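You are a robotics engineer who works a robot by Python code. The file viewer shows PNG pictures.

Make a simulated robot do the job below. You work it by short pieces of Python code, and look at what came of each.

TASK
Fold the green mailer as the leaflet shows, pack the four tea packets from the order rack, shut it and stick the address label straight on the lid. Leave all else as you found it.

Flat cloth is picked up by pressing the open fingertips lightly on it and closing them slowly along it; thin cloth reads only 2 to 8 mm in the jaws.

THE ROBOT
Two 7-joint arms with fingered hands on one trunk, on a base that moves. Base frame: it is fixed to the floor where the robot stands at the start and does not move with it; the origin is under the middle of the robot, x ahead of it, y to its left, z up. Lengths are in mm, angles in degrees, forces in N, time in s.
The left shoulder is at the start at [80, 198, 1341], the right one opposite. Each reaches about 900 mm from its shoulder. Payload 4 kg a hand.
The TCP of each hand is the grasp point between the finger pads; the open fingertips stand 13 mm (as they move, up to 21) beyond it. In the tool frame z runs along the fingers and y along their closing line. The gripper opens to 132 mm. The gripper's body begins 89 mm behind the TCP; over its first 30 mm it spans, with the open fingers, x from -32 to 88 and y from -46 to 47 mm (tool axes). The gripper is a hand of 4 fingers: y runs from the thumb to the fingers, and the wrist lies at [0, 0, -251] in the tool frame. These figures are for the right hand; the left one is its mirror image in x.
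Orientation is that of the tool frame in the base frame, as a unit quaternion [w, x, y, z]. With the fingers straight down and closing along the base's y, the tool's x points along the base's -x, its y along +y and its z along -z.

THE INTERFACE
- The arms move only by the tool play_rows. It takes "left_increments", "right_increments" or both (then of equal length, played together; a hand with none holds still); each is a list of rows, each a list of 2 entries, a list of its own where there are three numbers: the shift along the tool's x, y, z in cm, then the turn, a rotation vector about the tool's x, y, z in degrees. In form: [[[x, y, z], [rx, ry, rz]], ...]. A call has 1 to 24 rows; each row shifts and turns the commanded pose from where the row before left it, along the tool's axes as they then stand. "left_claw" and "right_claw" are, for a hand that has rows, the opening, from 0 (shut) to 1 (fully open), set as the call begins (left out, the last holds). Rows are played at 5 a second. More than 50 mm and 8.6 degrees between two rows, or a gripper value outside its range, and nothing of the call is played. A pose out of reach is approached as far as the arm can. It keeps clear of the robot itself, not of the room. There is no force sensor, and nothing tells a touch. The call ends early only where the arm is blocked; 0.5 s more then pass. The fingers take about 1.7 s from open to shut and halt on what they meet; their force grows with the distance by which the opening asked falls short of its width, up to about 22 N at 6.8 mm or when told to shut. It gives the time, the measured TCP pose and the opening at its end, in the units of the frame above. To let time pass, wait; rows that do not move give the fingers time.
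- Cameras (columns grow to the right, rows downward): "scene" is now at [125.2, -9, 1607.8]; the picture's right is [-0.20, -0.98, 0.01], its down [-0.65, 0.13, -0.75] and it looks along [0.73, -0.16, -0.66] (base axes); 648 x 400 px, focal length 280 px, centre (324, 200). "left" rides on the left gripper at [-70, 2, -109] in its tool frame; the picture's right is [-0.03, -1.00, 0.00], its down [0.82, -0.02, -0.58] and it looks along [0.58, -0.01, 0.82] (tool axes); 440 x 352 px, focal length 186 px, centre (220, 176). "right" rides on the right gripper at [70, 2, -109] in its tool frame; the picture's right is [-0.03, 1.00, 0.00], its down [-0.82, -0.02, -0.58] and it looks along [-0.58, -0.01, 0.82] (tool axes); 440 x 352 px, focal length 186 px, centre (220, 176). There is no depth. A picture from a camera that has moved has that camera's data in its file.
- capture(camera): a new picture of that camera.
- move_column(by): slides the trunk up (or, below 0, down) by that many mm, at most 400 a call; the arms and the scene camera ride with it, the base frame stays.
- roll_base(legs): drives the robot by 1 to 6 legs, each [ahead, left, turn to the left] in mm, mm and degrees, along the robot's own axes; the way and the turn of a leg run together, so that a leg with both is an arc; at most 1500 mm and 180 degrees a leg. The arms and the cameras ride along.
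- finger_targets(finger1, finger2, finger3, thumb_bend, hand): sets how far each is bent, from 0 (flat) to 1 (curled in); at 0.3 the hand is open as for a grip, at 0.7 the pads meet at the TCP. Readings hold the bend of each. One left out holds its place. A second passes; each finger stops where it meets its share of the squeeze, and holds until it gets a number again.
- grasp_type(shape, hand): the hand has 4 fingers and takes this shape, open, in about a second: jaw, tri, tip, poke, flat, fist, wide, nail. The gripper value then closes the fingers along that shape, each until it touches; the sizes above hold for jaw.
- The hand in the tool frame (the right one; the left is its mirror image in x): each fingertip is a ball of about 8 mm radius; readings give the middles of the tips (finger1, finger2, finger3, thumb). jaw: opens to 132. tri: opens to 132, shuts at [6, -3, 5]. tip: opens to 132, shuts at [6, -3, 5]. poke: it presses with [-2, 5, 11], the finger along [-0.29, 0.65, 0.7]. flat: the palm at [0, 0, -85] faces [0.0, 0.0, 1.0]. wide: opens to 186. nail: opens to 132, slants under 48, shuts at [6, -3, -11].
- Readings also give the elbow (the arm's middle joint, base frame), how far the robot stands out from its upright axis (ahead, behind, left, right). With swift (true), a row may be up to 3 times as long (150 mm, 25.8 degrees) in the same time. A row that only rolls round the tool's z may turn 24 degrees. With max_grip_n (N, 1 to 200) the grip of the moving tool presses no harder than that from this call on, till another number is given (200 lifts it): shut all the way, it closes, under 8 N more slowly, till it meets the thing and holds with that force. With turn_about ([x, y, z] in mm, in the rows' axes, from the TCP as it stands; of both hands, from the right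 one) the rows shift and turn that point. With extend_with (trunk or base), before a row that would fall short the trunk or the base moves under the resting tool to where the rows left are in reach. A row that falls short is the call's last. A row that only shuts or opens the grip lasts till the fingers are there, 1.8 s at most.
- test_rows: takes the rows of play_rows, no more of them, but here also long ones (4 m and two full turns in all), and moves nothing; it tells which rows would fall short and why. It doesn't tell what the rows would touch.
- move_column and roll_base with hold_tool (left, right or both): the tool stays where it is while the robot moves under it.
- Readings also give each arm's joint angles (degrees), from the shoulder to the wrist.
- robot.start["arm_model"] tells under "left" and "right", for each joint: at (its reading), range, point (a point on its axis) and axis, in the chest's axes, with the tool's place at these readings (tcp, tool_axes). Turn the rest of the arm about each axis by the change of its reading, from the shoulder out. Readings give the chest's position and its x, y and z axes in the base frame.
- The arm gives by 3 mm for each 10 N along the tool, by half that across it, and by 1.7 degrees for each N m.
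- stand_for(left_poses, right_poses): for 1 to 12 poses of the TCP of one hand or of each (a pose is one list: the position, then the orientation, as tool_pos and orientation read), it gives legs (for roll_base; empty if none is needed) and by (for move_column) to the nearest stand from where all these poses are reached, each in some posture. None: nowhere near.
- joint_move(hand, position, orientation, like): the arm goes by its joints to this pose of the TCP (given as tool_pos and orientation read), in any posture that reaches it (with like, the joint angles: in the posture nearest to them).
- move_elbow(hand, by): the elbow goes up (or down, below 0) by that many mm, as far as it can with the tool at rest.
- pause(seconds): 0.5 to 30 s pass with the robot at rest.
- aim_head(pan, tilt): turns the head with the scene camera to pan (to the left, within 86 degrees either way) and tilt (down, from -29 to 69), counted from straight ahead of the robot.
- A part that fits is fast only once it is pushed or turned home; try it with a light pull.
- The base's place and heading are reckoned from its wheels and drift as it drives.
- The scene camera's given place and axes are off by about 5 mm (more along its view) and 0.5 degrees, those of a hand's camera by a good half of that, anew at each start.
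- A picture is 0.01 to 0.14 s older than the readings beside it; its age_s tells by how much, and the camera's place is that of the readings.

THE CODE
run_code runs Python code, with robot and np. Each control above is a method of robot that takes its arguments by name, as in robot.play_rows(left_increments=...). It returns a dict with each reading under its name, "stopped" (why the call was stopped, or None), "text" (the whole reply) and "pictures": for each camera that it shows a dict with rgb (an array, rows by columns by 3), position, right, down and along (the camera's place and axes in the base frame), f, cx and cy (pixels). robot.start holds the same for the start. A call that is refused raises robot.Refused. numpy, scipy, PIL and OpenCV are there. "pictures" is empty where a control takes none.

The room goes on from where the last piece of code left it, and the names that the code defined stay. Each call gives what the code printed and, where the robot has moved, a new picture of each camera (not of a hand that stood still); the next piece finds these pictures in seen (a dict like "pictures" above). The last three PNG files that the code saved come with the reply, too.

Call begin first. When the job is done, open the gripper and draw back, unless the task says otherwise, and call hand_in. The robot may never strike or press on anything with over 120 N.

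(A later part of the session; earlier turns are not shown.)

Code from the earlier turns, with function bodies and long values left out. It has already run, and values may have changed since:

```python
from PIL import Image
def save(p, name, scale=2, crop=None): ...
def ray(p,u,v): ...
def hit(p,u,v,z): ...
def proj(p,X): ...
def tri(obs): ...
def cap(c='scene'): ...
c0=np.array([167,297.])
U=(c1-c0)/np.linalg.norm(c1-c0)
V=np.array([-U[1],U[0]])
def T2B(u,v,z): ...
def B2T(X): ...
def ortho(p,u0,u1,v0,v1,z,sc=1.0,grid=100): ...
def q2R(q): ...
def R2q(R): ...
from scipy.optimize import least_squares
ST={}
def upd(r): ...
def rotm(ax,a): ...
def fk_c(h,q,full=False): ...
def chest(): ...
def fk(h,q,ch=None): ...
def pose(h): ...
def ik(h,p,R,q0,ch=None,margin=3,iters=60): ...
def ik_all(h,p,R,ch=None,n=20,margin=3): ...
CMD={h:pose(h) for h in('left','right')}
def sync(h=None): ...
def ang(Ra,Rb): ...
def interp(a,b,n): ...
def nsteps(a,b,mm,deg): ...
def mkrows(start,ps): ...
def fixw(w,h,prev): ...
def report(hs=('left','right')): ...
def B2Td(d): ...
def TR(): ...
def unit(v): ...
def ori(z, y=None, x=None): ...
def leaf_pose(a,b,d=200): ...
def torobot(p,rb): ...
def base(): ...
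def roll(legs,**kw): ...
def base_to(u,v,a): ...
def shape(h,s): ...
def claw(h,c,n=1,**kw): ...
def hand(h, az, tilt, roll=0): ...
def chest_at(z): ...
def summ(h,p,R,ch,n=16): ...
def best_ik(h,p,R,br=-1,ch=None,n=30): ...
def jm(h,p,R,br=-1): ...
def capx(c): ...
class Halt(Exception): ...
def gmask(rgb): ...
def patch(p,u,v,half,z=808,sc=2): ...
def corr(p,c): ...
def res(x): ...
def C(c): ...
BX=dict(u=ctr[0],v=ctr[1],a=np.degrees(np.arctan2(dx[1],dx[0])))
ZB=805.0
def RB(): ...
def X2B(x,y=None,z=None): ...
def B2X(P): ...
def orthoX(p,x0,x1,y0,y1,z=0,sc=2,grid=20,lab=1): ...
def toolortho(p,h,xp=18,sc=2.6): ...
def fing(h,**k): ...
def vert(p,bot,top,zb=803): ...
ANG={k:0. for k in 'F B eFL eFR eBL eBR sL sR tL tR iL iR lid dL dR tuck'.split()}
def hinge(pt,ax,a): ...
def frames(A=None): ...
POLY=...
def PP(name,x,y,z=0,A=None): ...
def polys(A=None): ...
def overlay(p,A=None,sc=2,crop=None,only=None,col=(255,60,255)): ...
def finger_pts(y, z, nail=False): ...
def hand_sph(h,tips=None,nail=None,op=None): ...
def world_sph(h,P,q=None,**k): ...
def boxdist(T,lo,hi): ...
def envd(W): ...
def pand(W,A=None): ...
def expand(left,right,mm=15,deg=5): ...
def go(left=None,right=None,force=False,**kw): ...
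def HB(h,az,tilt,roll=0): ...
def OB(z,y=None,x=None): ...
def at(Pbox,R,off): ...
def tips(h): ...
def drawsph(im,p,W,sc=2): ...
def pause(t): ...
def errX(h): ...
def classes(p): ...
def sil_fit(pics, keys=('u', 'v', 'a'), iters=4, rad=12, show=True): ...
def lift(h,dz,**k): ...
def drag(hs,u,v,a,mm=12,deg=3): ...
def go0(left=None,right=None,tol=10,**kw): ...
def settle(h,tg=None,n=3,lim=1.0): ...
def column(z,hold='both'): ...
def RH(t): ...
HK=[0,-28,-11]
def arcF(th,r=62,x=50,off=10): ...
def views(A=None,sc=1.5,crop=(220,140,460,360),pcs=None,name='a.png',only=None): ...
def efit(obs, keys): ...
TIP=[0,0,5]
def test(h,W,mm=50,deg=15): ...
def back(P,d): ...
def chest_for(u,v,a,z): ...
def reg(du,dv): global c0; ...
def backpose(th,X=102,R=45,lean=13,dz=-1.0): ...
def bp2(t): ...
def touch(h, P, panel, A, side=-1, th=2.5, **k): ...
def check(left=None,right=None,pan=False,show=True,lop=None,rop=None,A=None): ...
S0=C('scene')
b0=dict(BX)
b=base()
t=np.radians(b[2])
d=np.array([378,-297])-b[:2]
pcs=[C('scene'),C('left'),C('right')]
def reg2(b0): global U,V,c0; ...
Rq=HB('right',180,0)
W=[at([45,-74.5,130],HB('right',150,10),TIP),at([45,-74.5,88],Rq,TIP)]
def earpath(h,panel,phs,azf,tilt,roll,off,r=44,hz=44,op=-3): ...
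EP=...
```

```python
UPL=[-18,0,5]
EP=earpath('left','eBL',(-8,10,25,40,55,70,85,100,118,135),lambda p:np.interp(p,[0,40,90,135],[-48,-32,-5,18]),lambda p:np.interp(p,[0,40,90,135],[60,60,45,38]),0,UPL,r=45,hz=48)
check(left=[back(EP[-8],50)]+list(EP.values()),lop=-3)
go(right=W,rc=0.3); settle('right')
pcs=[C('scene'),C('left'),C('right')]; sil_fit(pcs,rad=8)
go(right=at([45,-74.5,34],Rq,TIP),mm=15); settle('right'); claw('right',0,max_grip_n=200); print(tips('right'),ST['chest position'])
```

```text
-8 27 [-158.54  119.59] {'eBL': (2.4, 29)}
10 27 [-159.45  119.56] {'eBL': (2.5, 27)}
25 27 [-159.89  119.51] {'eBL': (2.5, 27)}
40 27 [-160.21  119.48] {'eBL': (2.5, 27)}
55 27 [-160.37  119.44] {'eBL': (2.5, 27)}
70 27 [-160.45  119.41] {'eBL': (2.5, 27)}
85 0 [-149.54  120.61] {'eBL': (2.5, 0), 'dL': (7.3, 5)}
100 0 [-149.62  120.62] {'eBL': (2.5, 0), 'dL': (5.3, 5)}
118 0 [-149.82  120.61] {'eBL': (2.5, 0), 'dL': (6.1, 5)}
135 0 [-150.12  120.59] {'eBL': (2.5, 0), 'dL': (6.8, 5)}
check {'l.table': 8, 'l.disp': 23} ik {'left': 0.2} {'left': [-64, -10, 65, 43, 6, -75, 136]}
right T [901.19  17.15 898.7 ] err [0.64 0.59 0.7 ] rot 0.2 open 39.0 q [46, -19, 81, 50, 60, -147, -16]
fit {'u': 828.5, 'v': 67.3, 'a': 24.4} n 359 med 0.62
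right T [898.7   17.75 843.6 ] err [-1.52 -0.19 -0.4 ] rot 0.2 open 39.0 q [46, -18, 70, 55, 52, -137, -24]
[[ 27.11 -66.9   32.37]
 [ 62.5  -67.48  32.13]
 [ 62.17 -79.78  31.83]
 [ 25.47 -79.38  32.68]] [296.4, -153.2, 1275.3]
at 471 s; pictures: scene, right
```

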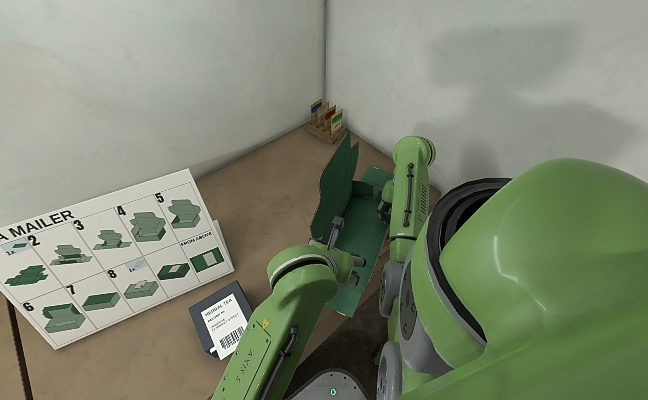

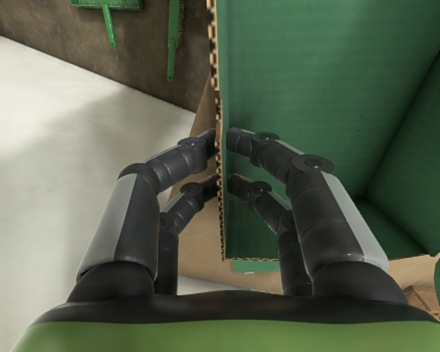

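```python
claw('left',0)
EP=earpath('left','eBL',(-10,10,25,40,55,70,85,100,118,135),lambda p:np.interp(p,[0,40,90,135],[-48,-32,-5,18]),lambda p:np.interp(p,[0,40,90,135],[60,60,45,38]),0,UPL,r=45,hz=48)
R0=EP[-10][1]
W=[at([-225,30,110],HB('left',-20,45),UPL),at([-205,105,65],R0,UPL),EP[-10]]
check(left=W,pan=True)
go(left=W); settle('left'); p0=C('left')
go(left=list(EP.values())[1:],mm=10,deg=5,tol=None); pm=C('left'); print(errX('left'),errX('right'))
go(left=[EP[k] for k in (118,100,85,70,55)],mm=15,tol=None)
ANG['eBL']=90
pcs=[C('scene'),C('left'),C('right')]; sil_fit(pcs,rad=8); views(pcs=[pcs[0],pm,pcs[1]],crop=(260,120,460,330))
```

```text
-10 29 [-178.17  129.19] {'eBL': (2.3, 29)}
10 27 [-159.45  119.56] {'eBL': (2.5, 27)}
25 27 [-159.89  119.51] {'eBL': (2.5, 27)}
40 27 [-160.21  119.48] {'eBL': (2.5, 27)}
55 27 [-160.37  119.44] {'eBL': (2.5, 27)}
70 27 [-160.45  119.41] {'eBL': (2.5, 27)}
85 0 [-149.54  120.61] {'eBL': (2.5, 0), 'dL': (7.3, 5)}
100 0 [-149.62  120.62] {'eBL': (2.5, 0), 'dL': (5.3, 5)}
118 0 [-149.82  120.61] {'eBL': (2.5, 0), 'dL': (6.1, 5)}
135 0 [-150.12  120.59] {'eBL': (2.5, 0), 'dL': (6.8, 5)}
check {'l.table': 8, 'l.disp': 12} ik {'left': 0.3} {'left': [-26, 2, 46, 39, 90, -96, 30]}
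left T [638.09  98.29 835.  ] err [ 1.27 -3.1  -2.03] rot 0.2 open 0.0 q [-28, 1, 46, 38, 88, -94, 29]
left T [720.1   56.55 853.8 ] err [-0.96  3.54  3.64] rot 0.0 open 0.0 q [-65, -9, 66, 38, 3, -71, 137]
[0.58 3.62 3.64] [-0.22  1.26 -1.4 ]
left T [662.55  55.25 844.3 ] err [0.21 4.87 0.21] rot 0.3 open 0.0 q [-42, -25, 60, 56, 60, -62, 50]
fit {'u': 830.0, 'v': 70.8, 'a': 23.2} n 306 med 0.67
at 484 s; pictures: scene, left, a.png
```

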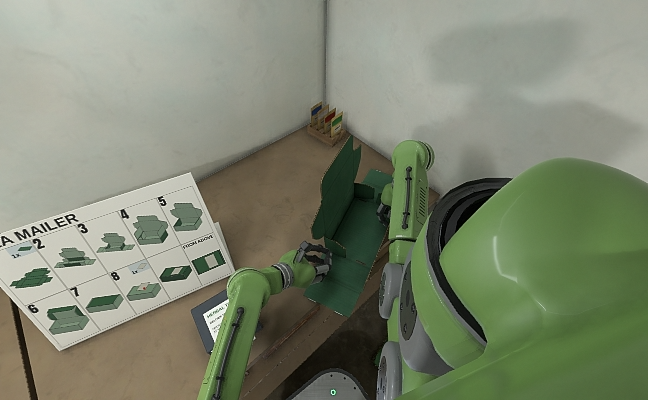

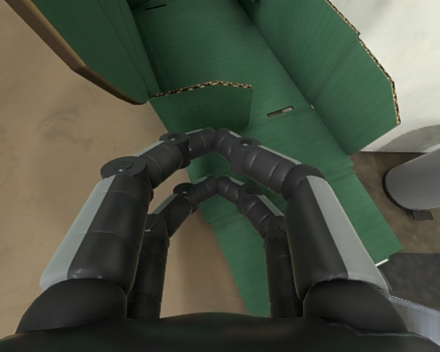

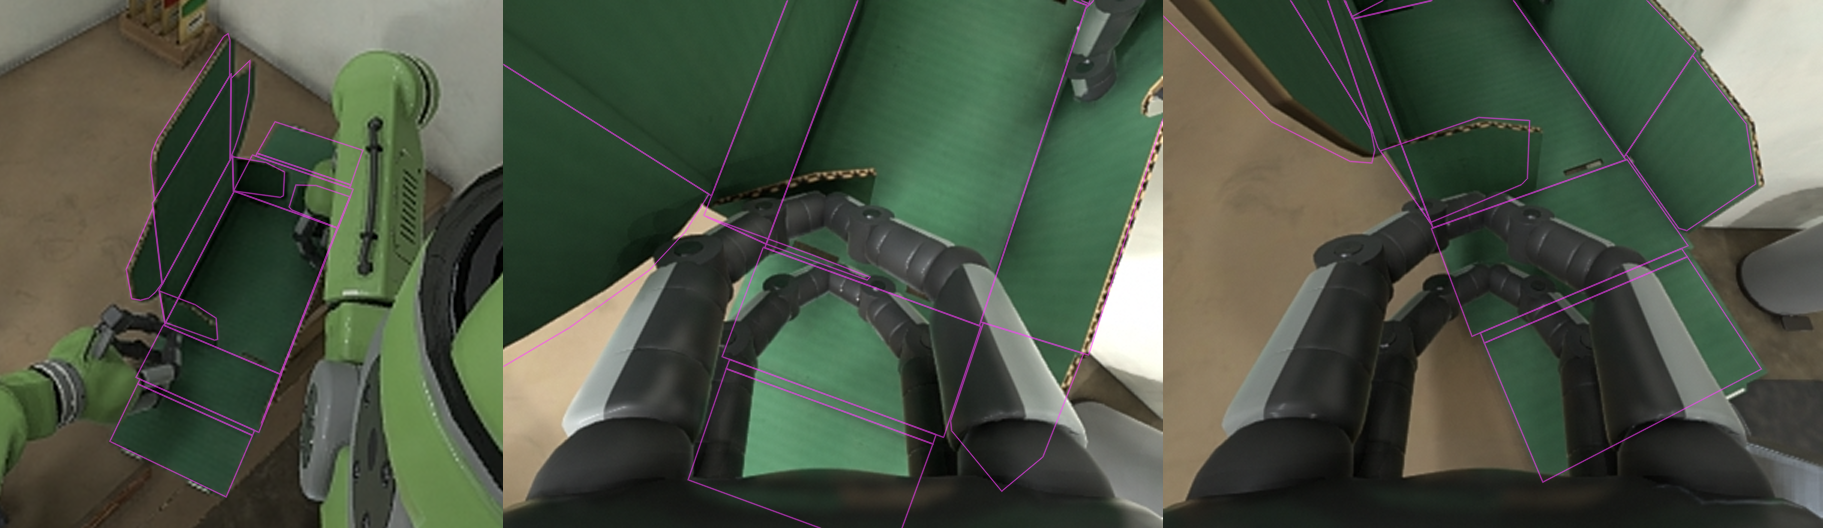

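```python
ANG['eBL']=88; sil_fit(pcs,keys=('B','lid'),rad=14)
EP=earpath('left','eFL',(-10,10,25,40,55,70,85,100,118,137),lambda p:np.interp(p,[0,40,90,137],[65,42,2,-18]),25,180,[18,0,5],r=44,hz=44)
R0=EP[-10][1]
W=[at([-190,30,120],HB('left',-25,35),UPL),at([-185,-60,125],HB('left',0,20,70),TIP),(EP[-10][0]+[0,0,65],R0),EP[-10]]
check(left=W,pan=True); check(left=W+list(EP.values()))
go(left=W); settle('left'); p0=C('left')
go(left=list(EP.values())[1:],mm=10,deg=5,tol=None); pm=C('left'); print(errX('left'),errX('right'))
go(left=[EP[k] for k in (118,100,85,70,55)],mm=15,tol=None)
ANG['eFL']=90
pcs=[C('scene'),C('left'),C('right')]; sil_fit(pcs,rad=8); views(pcs=[pcs[0],pm,pcs[1]],crop=(260,120,460,330))
```

```text
fit {'B': 87.7, 'lid': -1.8} n 337 med 0.47
-10 20 [-172.69 -132.7 ] {'eFL': (2.2, 20)}
10 18 [-159.14 -115.9 ] {'eFL': (2.5, 18)}
25 18 [-159.33 -115.88] {'eFL': (2.5, 18)}
40 18 [-159.44 -115.86] {'eFL': (2.5, 18)}
55 18 [-159.48 -115.83] {'eFL': (2.5, 18)}
70 18 [-159.49 -115.82] {'eFL': (2.5, 18)}
85 9 [-148.5  -116.19] {'eFL': (2.5, 9)}
100 9 [-148.55 -116.19] {'eFL': (2.5, 9)}
118 9 [-148.77 -116.19] {'eFL': (2.5, 9)}
137 9 [-149.19 -116.18] {'eFL': (2.5, 9), 'eBL': (0.6, 30)}
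check {'l.table': 28, 'l.eFL': 12, 'hands': -77} ik {'left': 0.3} {'left': [-84, 20, 47, 26, 11, -112, 34]}
check {'l.table': 24, 'hands': -86} ik {'left': 0.3} {'left': [-61, 7, 49, 45, 35, -91, -81]}
Traceback (most recent call last):
  File "code79", line 7, in <module>
    go(left=W); settle('left'); p0=C('left')
    ~~^^^^^^^^
  File "code25", line 108, in go
    if bad and not force: raise Halt('clearance '+str(bad))
                          ^^^^^^^^^^^^^^^^^^^^^^^^^^^^^^^^^
Halt: clearance {'hands': -77}
at 484 s; pictures: none, as the robot has not moved
```

```python
def earpath2(h,panel,phs,Rf,off,r=44,hz=44,op=-3):
    sx=1 if panel[-1]=='R' else -1; sy=-1 if panel[1]=='F' else 1; out={}
    for ph in phs:
        A={panel:ph}; P=at(PP(panel,sx*(110+r),sy*(72+hz),-11,A),Rf(ph),off); P,i,loc=touch(h,P,panel,A,op=op); out[ph]=P
        print(ph,i,loc,{k:v for k,v in pand(world_sph(h,P,op=op),A).items() if v[0]<8})
    return out
ANG['eFL']=0
EP=earpath2('left','eFL',(-10,10,25,40,55,70,85,100,118,137),lambda p:HB('left',np.interp(p,[0,40,90,137],[14,12,0,-18]),28,np.interp(p,[0,40,90,137],[108,138,180,180])),[18,0,5],r=42,hz=44)
R0=EP[-10][1]
W=[at([-190,30,120],HB('left',-25,35),UPL),at([-185,-60,125],HB('left',0,28,70),TIP),(EP[-10][0]+[0,0,65],R0),EP[-10]]
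check(left=W,pan=True); check(left=W+list(EP.values()))
go(left=W); settle('left'); p0=C('left')
go(left=list(EP.values())[1:],mm=10,deg=5,tol=None); pm=C('left'); print(errX('left'),errX('right'))
go(left=[EP[k] for k in (118,100,85,70,55)],mm=15,tol=None)
ANG['eFL']=90
pcs=[C('scene'),C('left'),C('right')]; sil_fit(pcs,rad=8); views(pcs=[pcs[0],pm,pcs[1]],crop=(260,120,460,330))
```

```text
-10 20 [-175.61 -124.49] {'eFL': (2.5, 20)}
10 18 [-156.95 -113.63] {'eFL': (2.5, 18)}
25 18 [-157.06 -113.85] {'eFL': (2.5, 18)}
40 9 [-146.82 -117.84] {'eFL': (2.5, 9)}
55 9 [-146.69 -117.42] {'eFL': (2.5, 9)}
70 18 [-157.42 -115.08] {'eFL': (2.5, 18)}
85 18 [-157.49 -115.62] {'eFL': (2.5, 18)}
100 9 [-146.54 -116.19] {'eFL': (2.5, 9)}
118 9 [-146.75 -116.19] {'eFL': (2.5, 9)}
137 9 [-147.19 -116.18] {'F': (7.7, 13), 'eFL': (2.5, 9), 'eBL': (2.8, 30)}
check {'l.table': 28, 'hands': -81} ik {'left': 0.3} {'left': [-80, -6, 61, 44, 12, -91, 43]}
check {'l.table': 23, 'hands': -81} ik {'left': 0.3} {'left': [-60, 3, 52, 45, 34, -87, -83]}
Traceback (most recent call last):
  File "code80", line 13, in <module>
    go(left=W); settle('left'); p0=C('left')
    ~~^^^^^^^^
  File "code25", line 108, in go
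    if bad and not force: raise Halt('clearance '+str(bad))
                          ^^^^^^^^^^^^^^^^^^^^^^^^^^^^^^^^^
Halt: clearance {'hands': -81}
at 484 s; pictures: none, as the robot has not moved
```

```python
ANG['eFL']=0
go(left=at([-215,20,130],HB('left',-15,35),UPL))
drag(['right'],790,125,2,mm=12,deg=3)
pcs=[C('scene'),C('left'),C('right')]; sil_fit(pcs,rad=12)
EP=earpath2('left','eFL',(-10,10,25,40,55,70,85,100,118,137),lambda p:HB('left',np.interp(p,[0,40,90,137],[25,20,0,-18]),28,np.interp(p,[0,40,90,137],[118,146,180,180])),[18,0,5],r=42,hz=44)
R0=EP[-10][1]
W=[at([-190,-50,125],HB('left',10,28,70),TIP),(EP[-10][0]+[0,0,65],R0),EP[-10]]
check(left=W,pan=True); check(left=W+list(EP.values()))
go(left=W); settle('left'); p0=C('left')
go(left=list(EP.values())[1:],mm=10,deg=5,tol=None); pm=C('left'); print(errX('left'),errX('right'))
go(left=[EP[k] for k in (118,100,85,70,55)],mm=15,tol=None)
ANG['eFL']=90
pcs=[C('scene'),C('left'),C('right')]; sil_fit(pcs,rad=8); views(pcs=[pcs[0],pm,pcs[1]],crop=(240,100,440,310))
```

```text
left T [606.91   4.6  928.6 ] err [-0.13  2.48 -0.17] rot 0.3 open 0.0 q [-52, -43, 87, 66, 41, -92, 94]
right T [836.29  49.87 844.3 ] err [-0.12 -0.53  0.3 ] rot 0.3 open 0.2 q [36, -26, 77, 54, 48, -131, 3]
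fit {'u': 790.5, 'v': 123.0, 'a': 3.0} n 265 med 0.63
-10 20 [-175.6  -125.11] {'eFL': (2.5, 20)}
10 18 [-157.05 -113.84] {'eFL': (2.5, 18)}
25 18 [-157.16 -114.11] {'eFL': (2.5, 18)}
40 9 [-146.73 -117.56] {'eFL': (2.5, 9)}
55 9 [-146.63 -117.2 ] {'eFL': (2.5, 9)}
70 9 [-146.56 -116.79] {'eFL': (2.5, 9)}
85 9 [-146.51 -116.34] {'eFL': (2.5, 9)}
100 9 [-146.54 -116.19] {'eFL': (2.5, 9)}
118 9 [-146.75 -116.19] {'eFL': (2.5, 9)}
137 9 [-147.19 -116.18] {'F': (7.7, 13), 'eFL': (2.5, 9), 'eBL': (2.8, 30)}
check {'l.table': 30, 'hands': 27} ik {'left': 0.2} {'left': [-62, -23, 63, 64, 24, -92, 5]}
check {'l.table': 23, 'hands': 27} ik {'left': 0.2} {'left': [-44, 10, 43, 47, 54, -100, -113]}
left T [644.89   5.04 848.7 ] err [-0.61  2.91  0.01] rot 0.2 open 0.0 q [-63, -22, 64, 62, 23, -92, 6]
left T [685.79  89.43 845.8 ] err [-0.8   1.57 -0.47] rot 0.2 open 0.0 q [-45, 9, 45, 46, 52, -100, -112]
[-0.71  1.61 -0.47] [ 0.27  0.62 -0.5 ]
left T [634.03  59.1  846.4 ] err [-2.27  0.59 -0.25] rot 0.4 open 0.0 q [-51, -17, 60, 61, 34, -93, -54]
fit {'u': 789.4, 'v': 121.7, 'a': 3.7} n 231 med 0.65
at 502 s; pictures: scene, right, left, a.png
```

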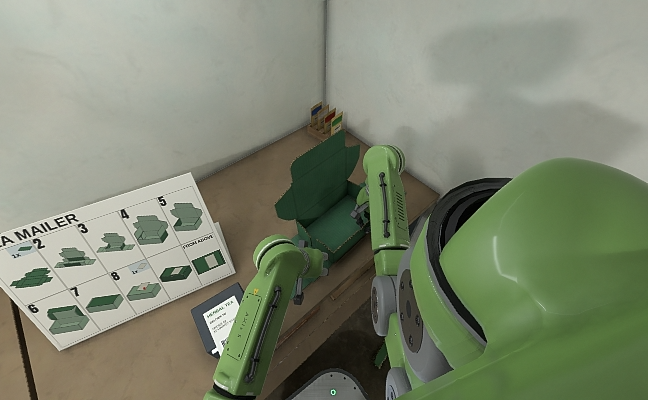

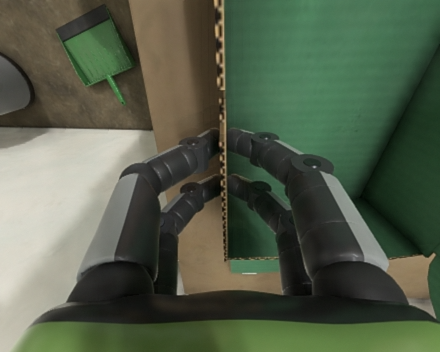

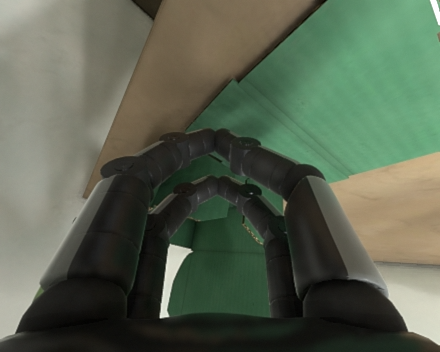

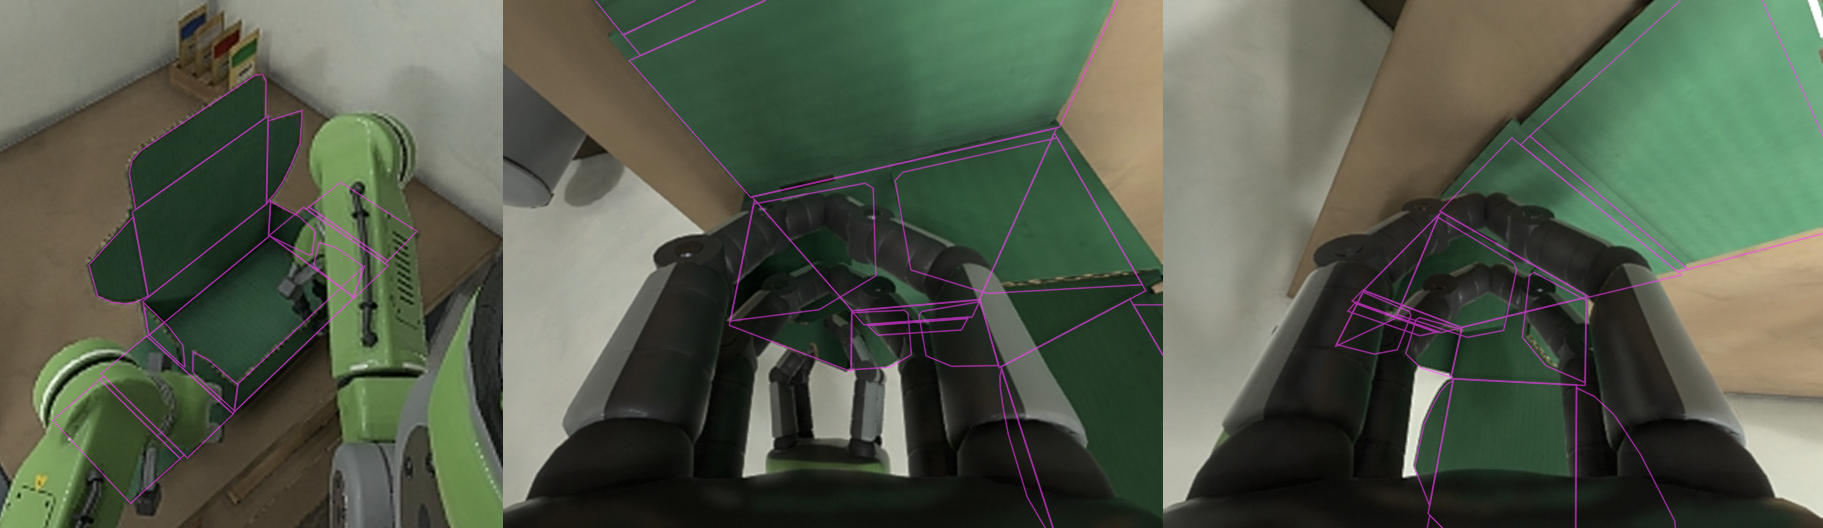

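```python
ANG['eFL']=89
go(left=[CMD['left'][0]+[0,0,70],at([-200,0,140],HB('left',0,20,90),TIP)])
shape('left','nail'); claw('left',0.3)
for i in range(3): fing('left',finger1=0.2,finger2=0.2)
pcs=[C('scene'),C('left'),C('right')]; sil_fit(pcs,rad=8); views(pcs=pcs,crop=(240,100,440,310))
HOLD=CMD['right']
go(right=HOLD[0]+[0,0,35],mm=8)
Rk=HB('left',0,18,90)
go(left=at([-290,-10,60],Rk,HK))
pcs=[C('scene'),C('left'),C('right')]; views(pcs=pcs,crop=(240,100,440,310),name='b.png')
```

```text
left T [588.78 109.56 950.4 ] err [0.65 0.67 0.7 ] rot 0.5 open 0.0 q [-41, -12, 83, 43, 54, -120, 6]
[0.52, 0.52, 0.62, 0.46] [[-17.2, 40.3, -2.5], [17.8, 40.5, -1.9], [18.3, -27.6, -11.2], [-17.8, -26.6, -9.7]]
[0.39, 0.4, 0.62, 0.4] [[-17.9, 58.9, 4.2], [17.9, 58.3, 3.9], [18.3, -27.6, -11.2], [-17.8, -26.6, -9.7]]
[0.27, 0.28, 0.62, 0.43] [[-18.6, 77.1, 3.0], [18.1, 75.7, 3.5], [18.3, -27.6, -11.2], [-17.8, -26.6, -9.7]]
fit {'u': 787.4, 'v': 117.7, 'a': 3.3} n 348 med 0.82
right T [836.39  51.21 879.  ] err [-0.03  0.81  0.  ] rot 0.5 open 0.0 q [36, -28, 84, 51, 52, -136, 6]
Traceback (most recent call last):
  File "code82", line 10, in <module>
    go(left=at([-290,-10,60],Rk,HK))
    ~~^^^^^^^^^^^^^^^^^^^^^^^^^^^^^^
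  File "code25", line 108, in go
    if bad and not force: raise Halt('clearance '+str(bad))
                          ^^^^^^^^^^^^^^^^^^^^^^^^^^^^^^^^^
Halt: clearance {'l.disp': 2}
at 514 s; pictures: scene, right, left, a.png
```

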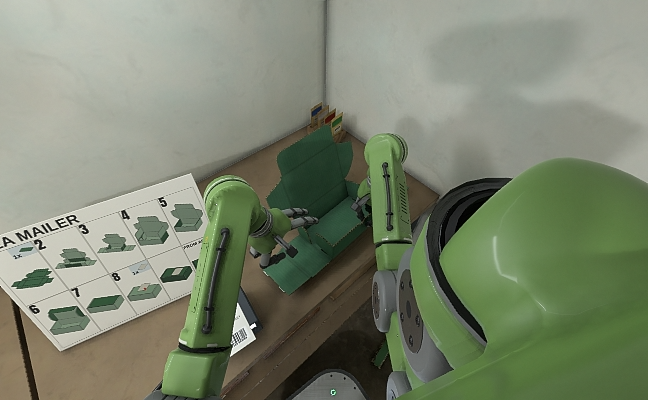

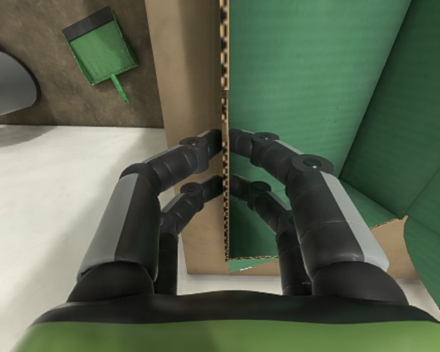

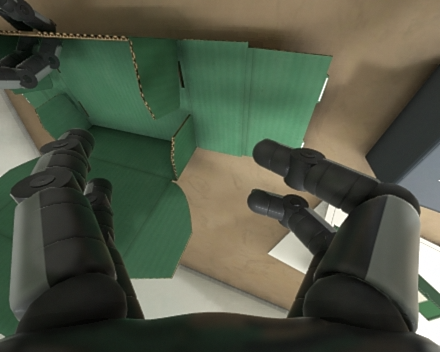

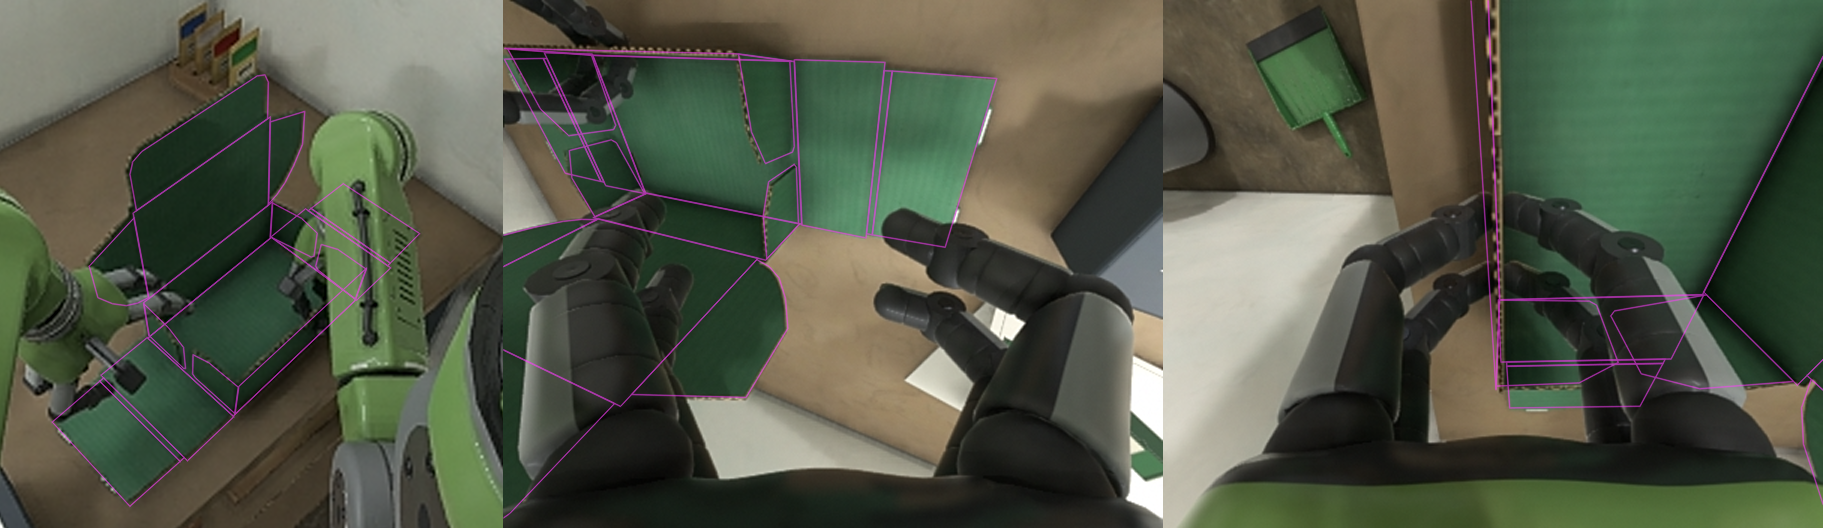

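```python
drag(['right'],832,117.7,3.3,mm=8)
go(left=at([-290,-10,70],Rk,HK))
pl=C('left'); ps=C('scene')
Image.fromarray(np.hstack([overlay(pl,sc=2.5,only=['iL']),overlay(ps,sc=8,crop=(260,190,380,300),only=['iL'])])).save('a.png')
```

```text
right T [881.    50.58 878.4 ] err [ 0.02  0.21 -0.6 ] rot 0.3 open 0.0 q [41, -19, 79, 46, 51, -135, 1]
left T [573.89  92.85 871.6 ] err [ 0.85  0.09 -1.59] rot 0.6 open 96.8 q [-42, -18, 75, 47, 46, -110, -1]
at 516 s; pictures: scene, right, left
```

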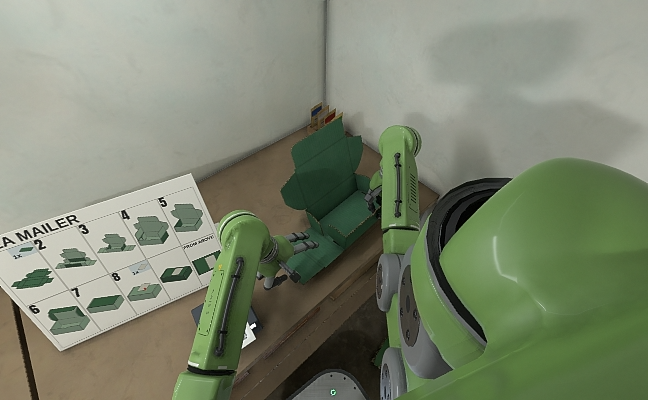

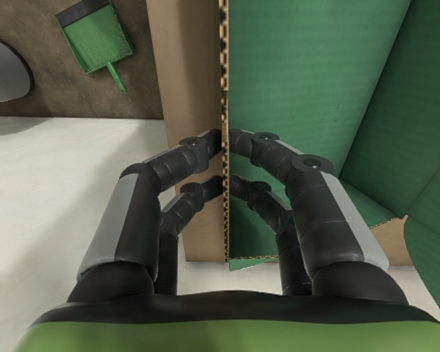

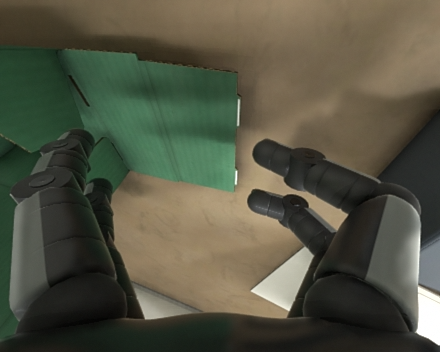

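```python
go(right=CMD['right'][0]+[0,0,15],mm=8)
pl=C('left'); save(pl,'a.png',3,crop=(100,20,320,260))
print(pl['position'])
```

```text
right T [880.76  49.76 891.3 ] err [-0.23 -0.61 -2.7 ] rot 0.3 open 0.0 q [41, -19, 82, 45, 52, -138, 2]
[618.67 -16.54 972.43]
at 517 s; pictures: scene, right, a.png
```

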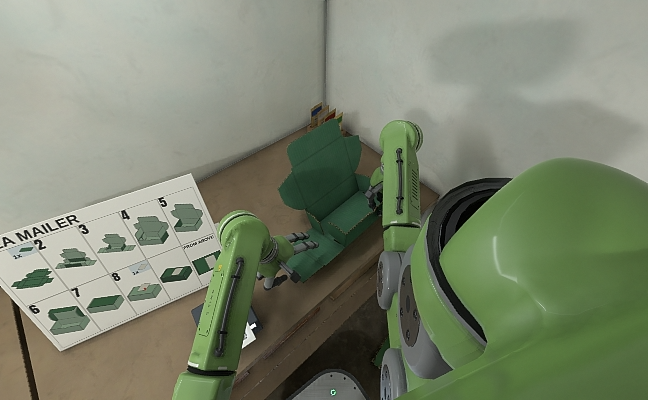

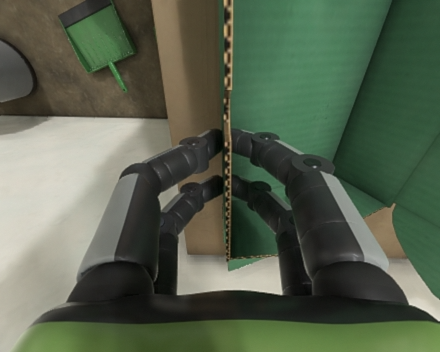

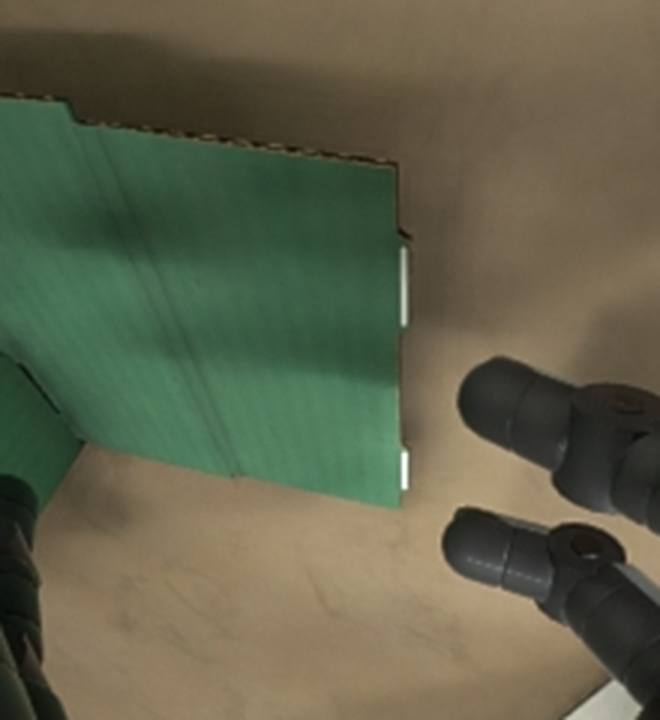

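```python
cb=hit(pl,233.7,189.3,ZB+2); o,d=ray(pl,232.3,75.3); ts=np.arange(60,260,0.2); Pn=o+ts[:,None]*d; k=np.argmin(np.abs(np.linalg.norm(Pn-cb,axis=1)-132)+(Pn[:,2]>ZB+75)*99+(Pn[:,2]<ZB)*99)
print(B2X(cb),B2X(Pn[k]))
for i in range(2): fing('left',finger1=0.0,finger2=0.0)
Rk=HB('left',0,25,90)
xe=(B2X(cb)[0]*0.2+B2X(Pn[k])[0]*0.8); print(xe)
go(left=[at([xe-25,-35,60],Rk,HK),at([xe-25,-35,13],Rk,HK)],mm=15); settle('left'); print(tips('left'))
go(left=at([xe+11,-35,13],Rk,HK),mm=8); print(tips('left'))
```

```text
[-258.02   55.57    2.  ] [-260.56  -67.9    48.62]
[0.0, 0.0, 0.62, 0.4] [[-18.0, 103.3, -13.4], [18.2, 103.2, -13.1], [18.3, -27.6, -11.2], [-17.8, -26.6, -9.7]]
[0.0, 0.0, 0.62, 0.97] [[-18.1, 103.4, -13.2], [17.4, 103.5, -12.8], [18.3, -27.6, -11.2], [-17.8, -26.6, -9.7]]
-260.055288971242
left T [579.31  69.35 819.7 ] err [-0.1   1.27 -0.16] rot 0.5 open 116.2 q [-42, -24, 68, 54, 43, -93, -10]
[[-166.48  -53.5    71.18]
 [-166.21  -18.     70.98]
 [-283.91  -16.86   13.22]
 [-282.37  -52.96   12.17]]
left T [614.76  68.47 819.1 ] err [-0.58 -1.68 -0.76] rot 0.4 open 116.3 q [-46, -17, 66, 49, 41, -91, -9]
[[-131.93  -54.73   70.32]
 [-131.7   -19.23   70.04]
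 [-249.46  -18.37   12.41]
 [-247.88  -54.47   11.44]]
at 523 s; pictures: scene, left
```

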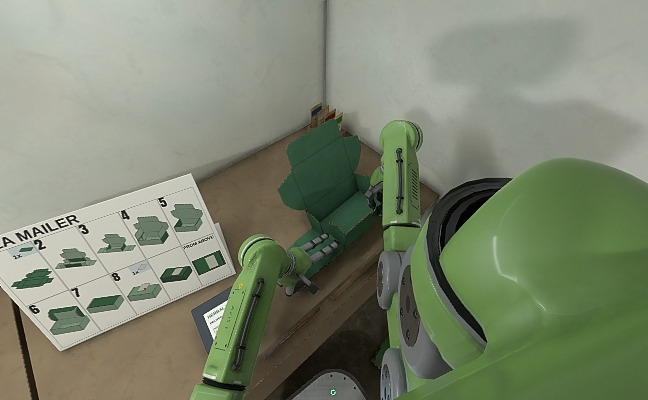

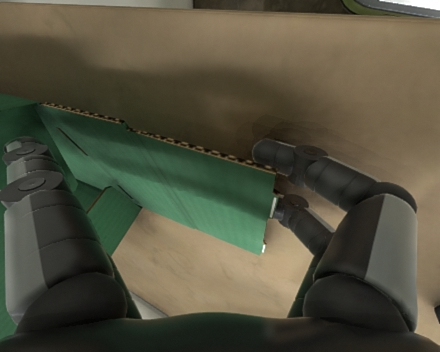

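```python
go(right=np.r_[CMD['right'][0][:2],HOLD[0][2]-2.5],mm=8,tol=None); print(errX('right'),tips('right'))
def sideA(n,s,ph): return {'s'+n:s,'t'+n:ph/2,'i'+n:ph/2}
def hookpose(s,ph,y=-30,n='L',rr=246,R=None):
    sg=-1 if n=='L' else 1
    return at(PP('i'+n,sg*rr,y,-10.5,sideA(n,s,ph)),R if R is not None else Rk,HK)
SEQ=[(8,8),(15,16),(25,26),(35,37),(45,46)]
for s_,ph in SEQ: print(s_,B2X(hookpose(s_,ph)[0]+Rk@HK),{k:v for k,v in pand(world_sph('left',hookpose(s_,ph)),sideA('L',s_,ph)).items() if v[0]<6})
go(left=[hookpose(*a) for a in SEQ],mm=10,tol=None)
ANG.update(sideA('L',45,46))
pcs=views(crop=(240,100,440,310))
```

```text
right T [881.32  50.83 841.9 ] err [0.34 0.45 0.4 ] rot 0.1 open 0.2 q [41, -18, 73, 47, 46, -128, -4]
[0.36 0.43 0.4 ] [[ 27.23 -64.35  31.9 ]
 [ 63.44 -63.95  33.2 ]
 [ 63.14 -76.05  33.1 ]
 [ 27.84 -76.15  32.4 ]]
8 [-245.93  -30.     16.4 ] {'iL': (2.1, 18)}
15 [-240.6   -30.     40.44] {'iL': (2.1, 18)}
25 [-225.71  -30.     70.47] {'iL': (1.5, 27)}
35 [-202.44  -30.     95.47] {'iL': (1.0, 27)}
45 [-175.55  -30.    112.  ] {'iL': (0.7, 27)}
left T [687.39  76.75 919.7 ] err [-1.06 -2.62  0.83] rot 0.4 open 117.1 q [-51, -1, 69, 38, 44, -102, 3]
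at 528 s; pictures: scene, right, left, a.png
```

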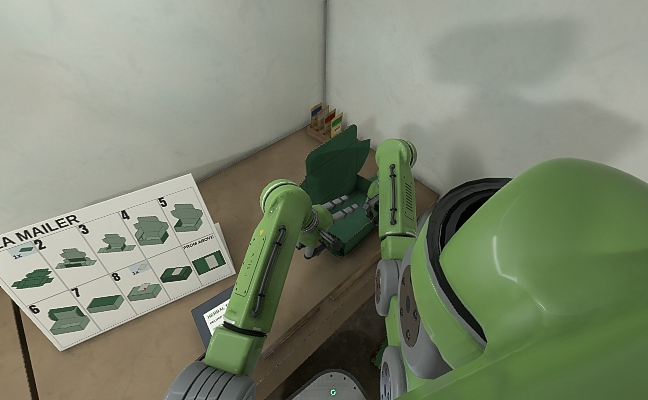

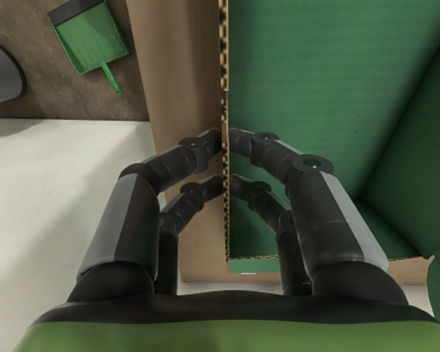

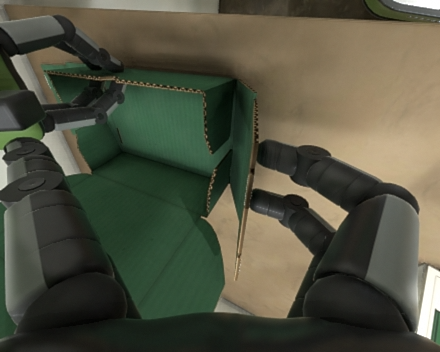

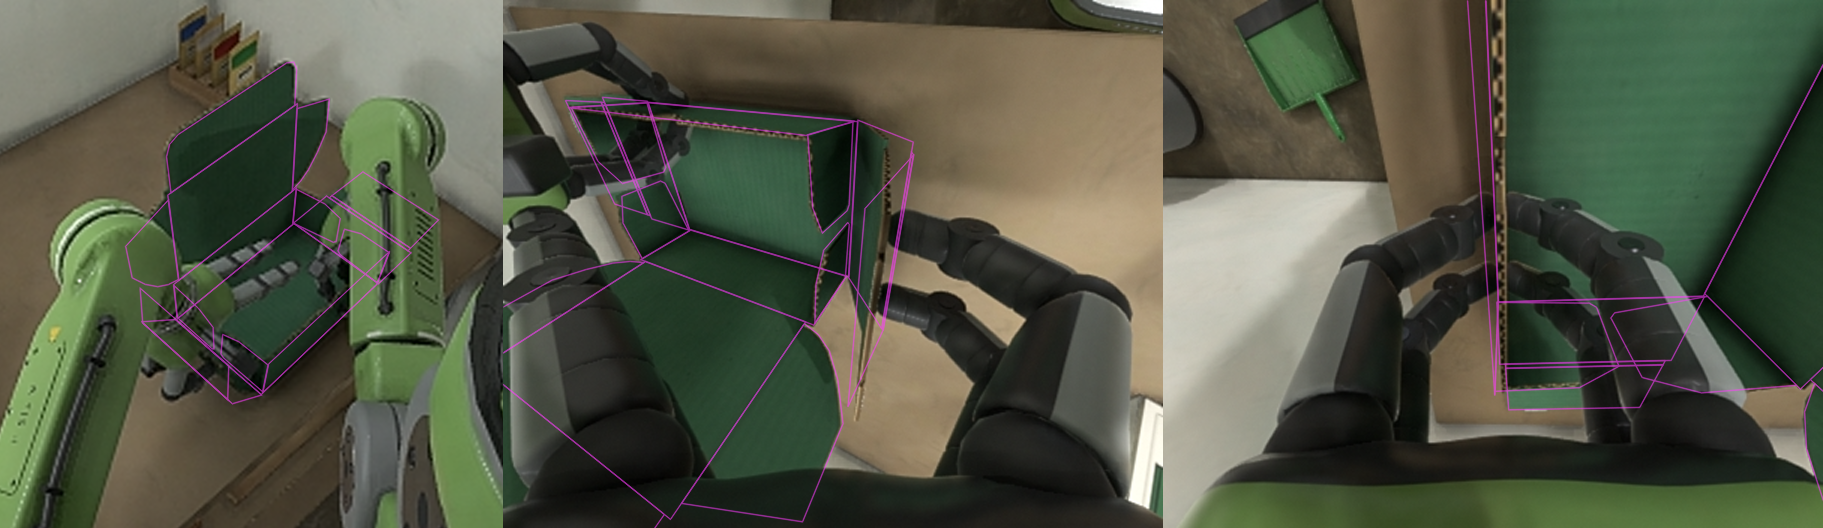

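```python
pl=pcs[1]
def fit_side(n,obs):
    def rs(x):
        ANG.update(sideA(n,*x)); T=frames(); r=[]
        for p,k,a,px in obs:
            A_=X2B((T[k]@[*a,0,1])[:3]); o,d=ray(p,*px); w=A_-o; r+=list(w-d*(w@d))
        return np.array(r)
    s_=least_squares(rs,[ANG['s'+n],ANG['t'+n]*2]); rs(s_.x); print('s,phi',s_.x,'res',np.abs(s_.fun).max())
fit_side('L',[(pl,'sL',(-185,-73),(253,92)),(pl,'iL',(-261,66),(236,279))])
for i in range(2): fing('left',finger1=0.5,finger2=0.5)
SEQ=[(65,22,-22),(75,22,-14),(85,23,-8),(90,26,-5),(90,35,-5)]
W=[hookpose(*a,rr=243) for a in SEQ]; check(left=W,pan=True,A=sideA('L',90,35))
go(left=W,mm=10,tol=None)
ANG.update(sideA('L',90,35))
pcs=views(crop=(240,100,440,310))
```

```text
s,phi [58.09 15.1 ] res 2.2902201254334003
[0.3, 0.22, 0.62, 0.4] [[-17.7, 74.1, 5.8], [17.3, 80.1, 4.5], [18.6, -28.0, -10.2], [-18.3, -27.9, -10.5]]
[0.41, 0.29, 0.62, 0.43] [[-18.5, 55.9, 7.8], [18.0, 74.6, 6.4], [18.6, -28.0, -10.2], [-18.3, -27.9, -10.5]]
check {'l.iL': -1, 'hands': 11} ik {'left': 0.3} {'left': [-51, 29, 49, 23, 40, -94, -1]}
left T [772.06 106.88 936.  ] err [-0.88 -2.41  2.3 ] rot 0.3 open 56.0 q [-53, 28, 49, 23, 39, -94, 0]
at 533 s; pictures: scene, left, a.png
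```

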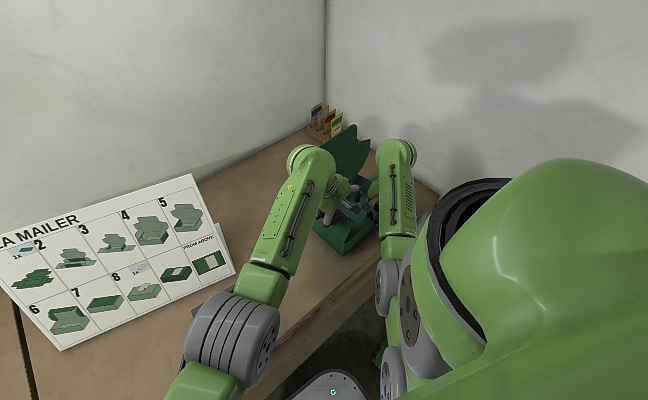

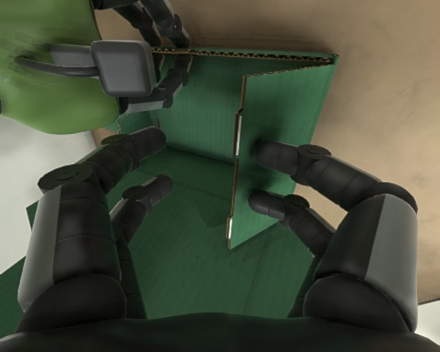

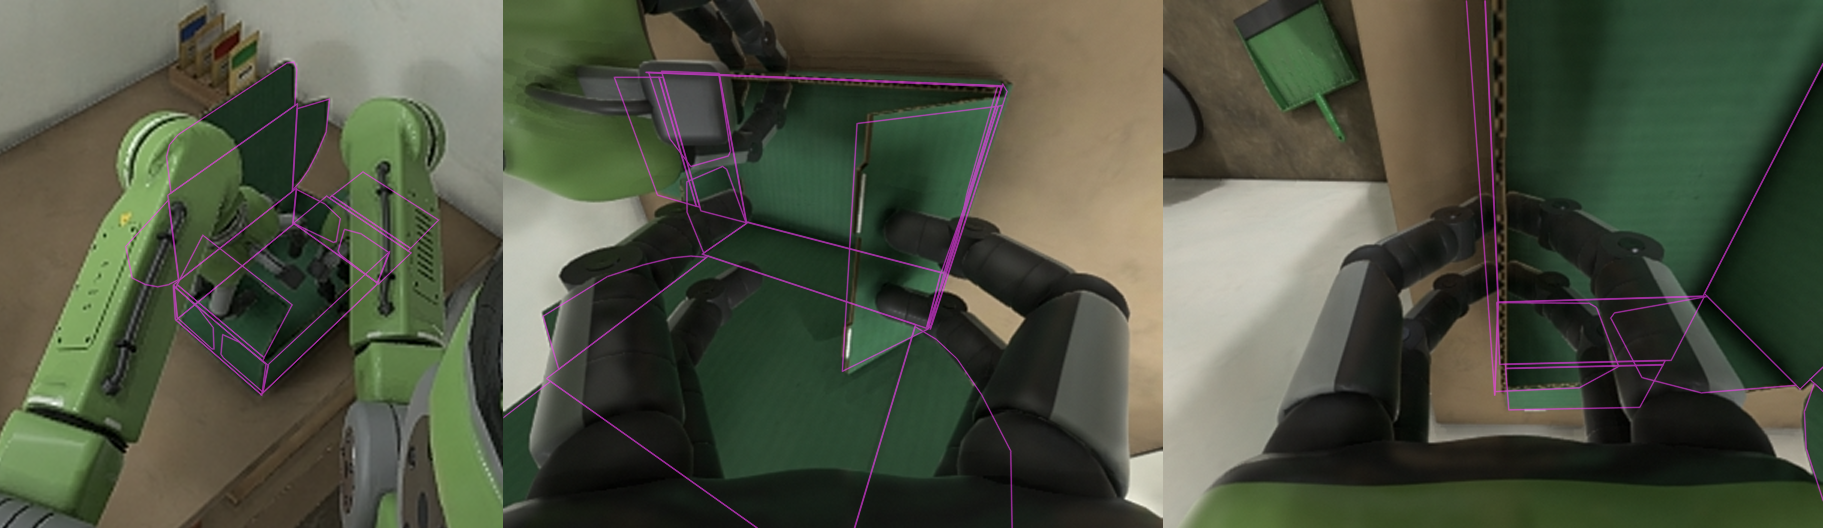

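```python
SEQ=[(90,50,0),(90,65,0),(90,80,0),(90,92,0)]
W=[touch('left',hookpose(*a,rr=240),'iL',sideA('L',*a[:2]))[0] for a in SEQ]; check(left=W,pan=True,A=sideA('L',90,92))
go(left=W,mm=10,tol=None)
pm=C('left'); print(errX('left'),errX('right'))
ANG.update(sideA('L',90,90)); im1=overlay(pm,sc=1.5)
SEQ=[(90,75,0),(90,55,0),(80,40,0),(65,35,0),(50,30,0),(35,20,0),(25,10,0)]
go(left=[hookpose(*a,rr=243) for a in SEQ],mm=15,tol=None)
ANG.update(sideA('L',46,35)); pl=C('left')
Image.fromarray(np.hstack([im1,overlay(pl,sc=1.5)])).save('a.png')
```

```text
check {'l.iL': 2, 'hands': 6} ik {'left': 0.2} {'left': [-52, 41, 32, 18, 36, -83, -6]}
left T [802.54 113.9  901.6 ] err [-0.94 -2.15  2.17] rot 0.3 open 55.5 q [-54, 41, 33, 18, 35, -83, -5]
[-1.06 -2.1   2.17] [0.14 0.4  0.3 ]
left T [628.86 105.81 861.5 ] err [-1.48 -0.26 -0.23] rot 0.3 open 55.5 q [-43, -10, 68, 42, 44, -96, -8]
at 539 s; pictures: scene, left, a.png
```

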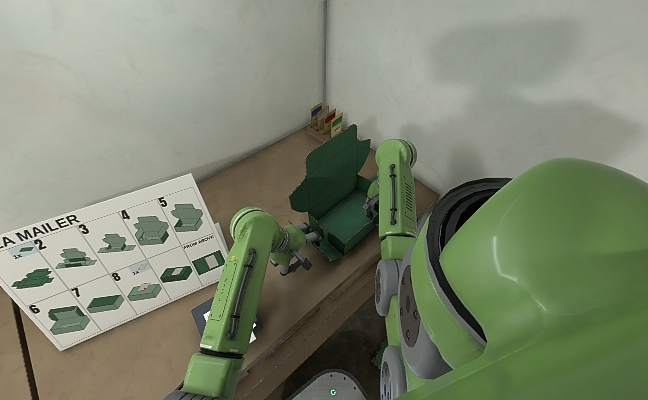

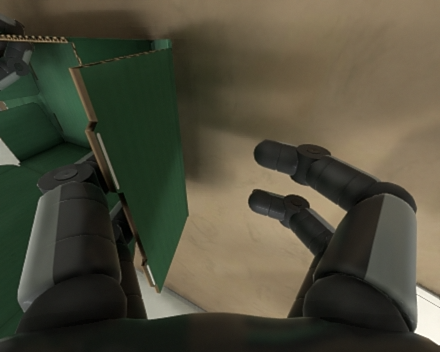

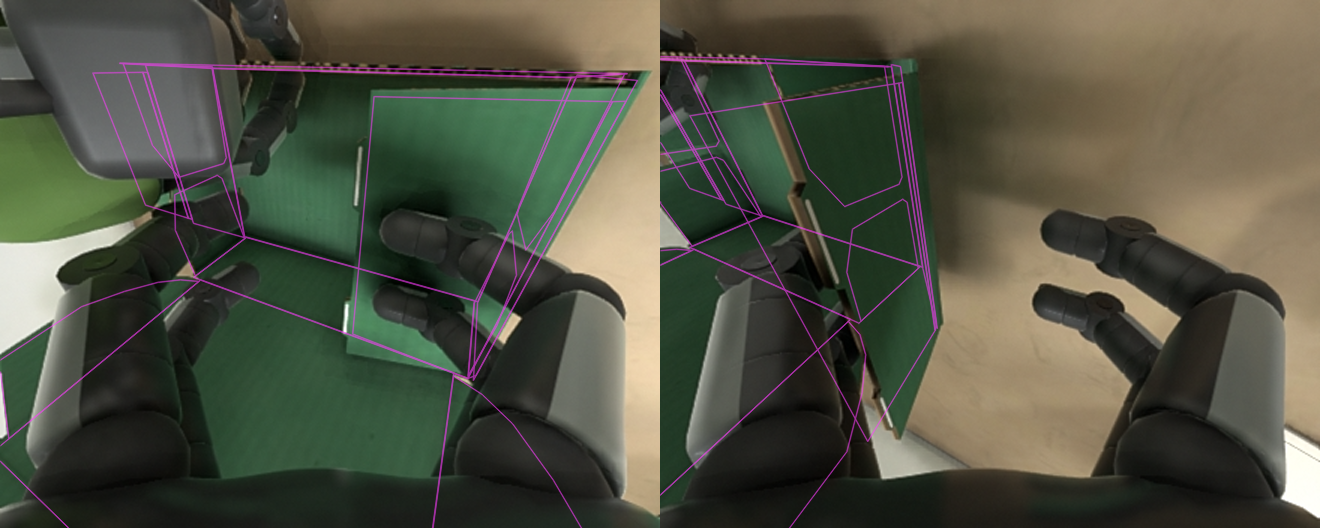

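```python
print(tips('left'))
go(left=[at([-215,0,85],Rk,HK),at([-195,0,120],Rk,HK),at([-215,0,150],Rk,HK)],mm=12,tol=None)
shape('left','jaw'); claw('left',0.55)
pl=C('left'); ps=C('scene')
Image.fromarray(np.hstack([overlay(pl,sc=2),overlay(ps,sc=704/120,crop=(270,160,400,280))[:704]])).save('a.png')
```

```text
[[-163.94  -18.27   69.6 ]
 [-164.04   17.43   69.07]
 [-234.03   17.87   53.84]
 [-233.23  -18.43   54.04]]
left T [645.49 103.76 958.6 ] err [-1.84 -3.29  1.74] rot 0.3 open 55.5 q [-45, -5, 78, 39, 50, -111, 3]
at 545 s; pictures: scene, left, a.png
```

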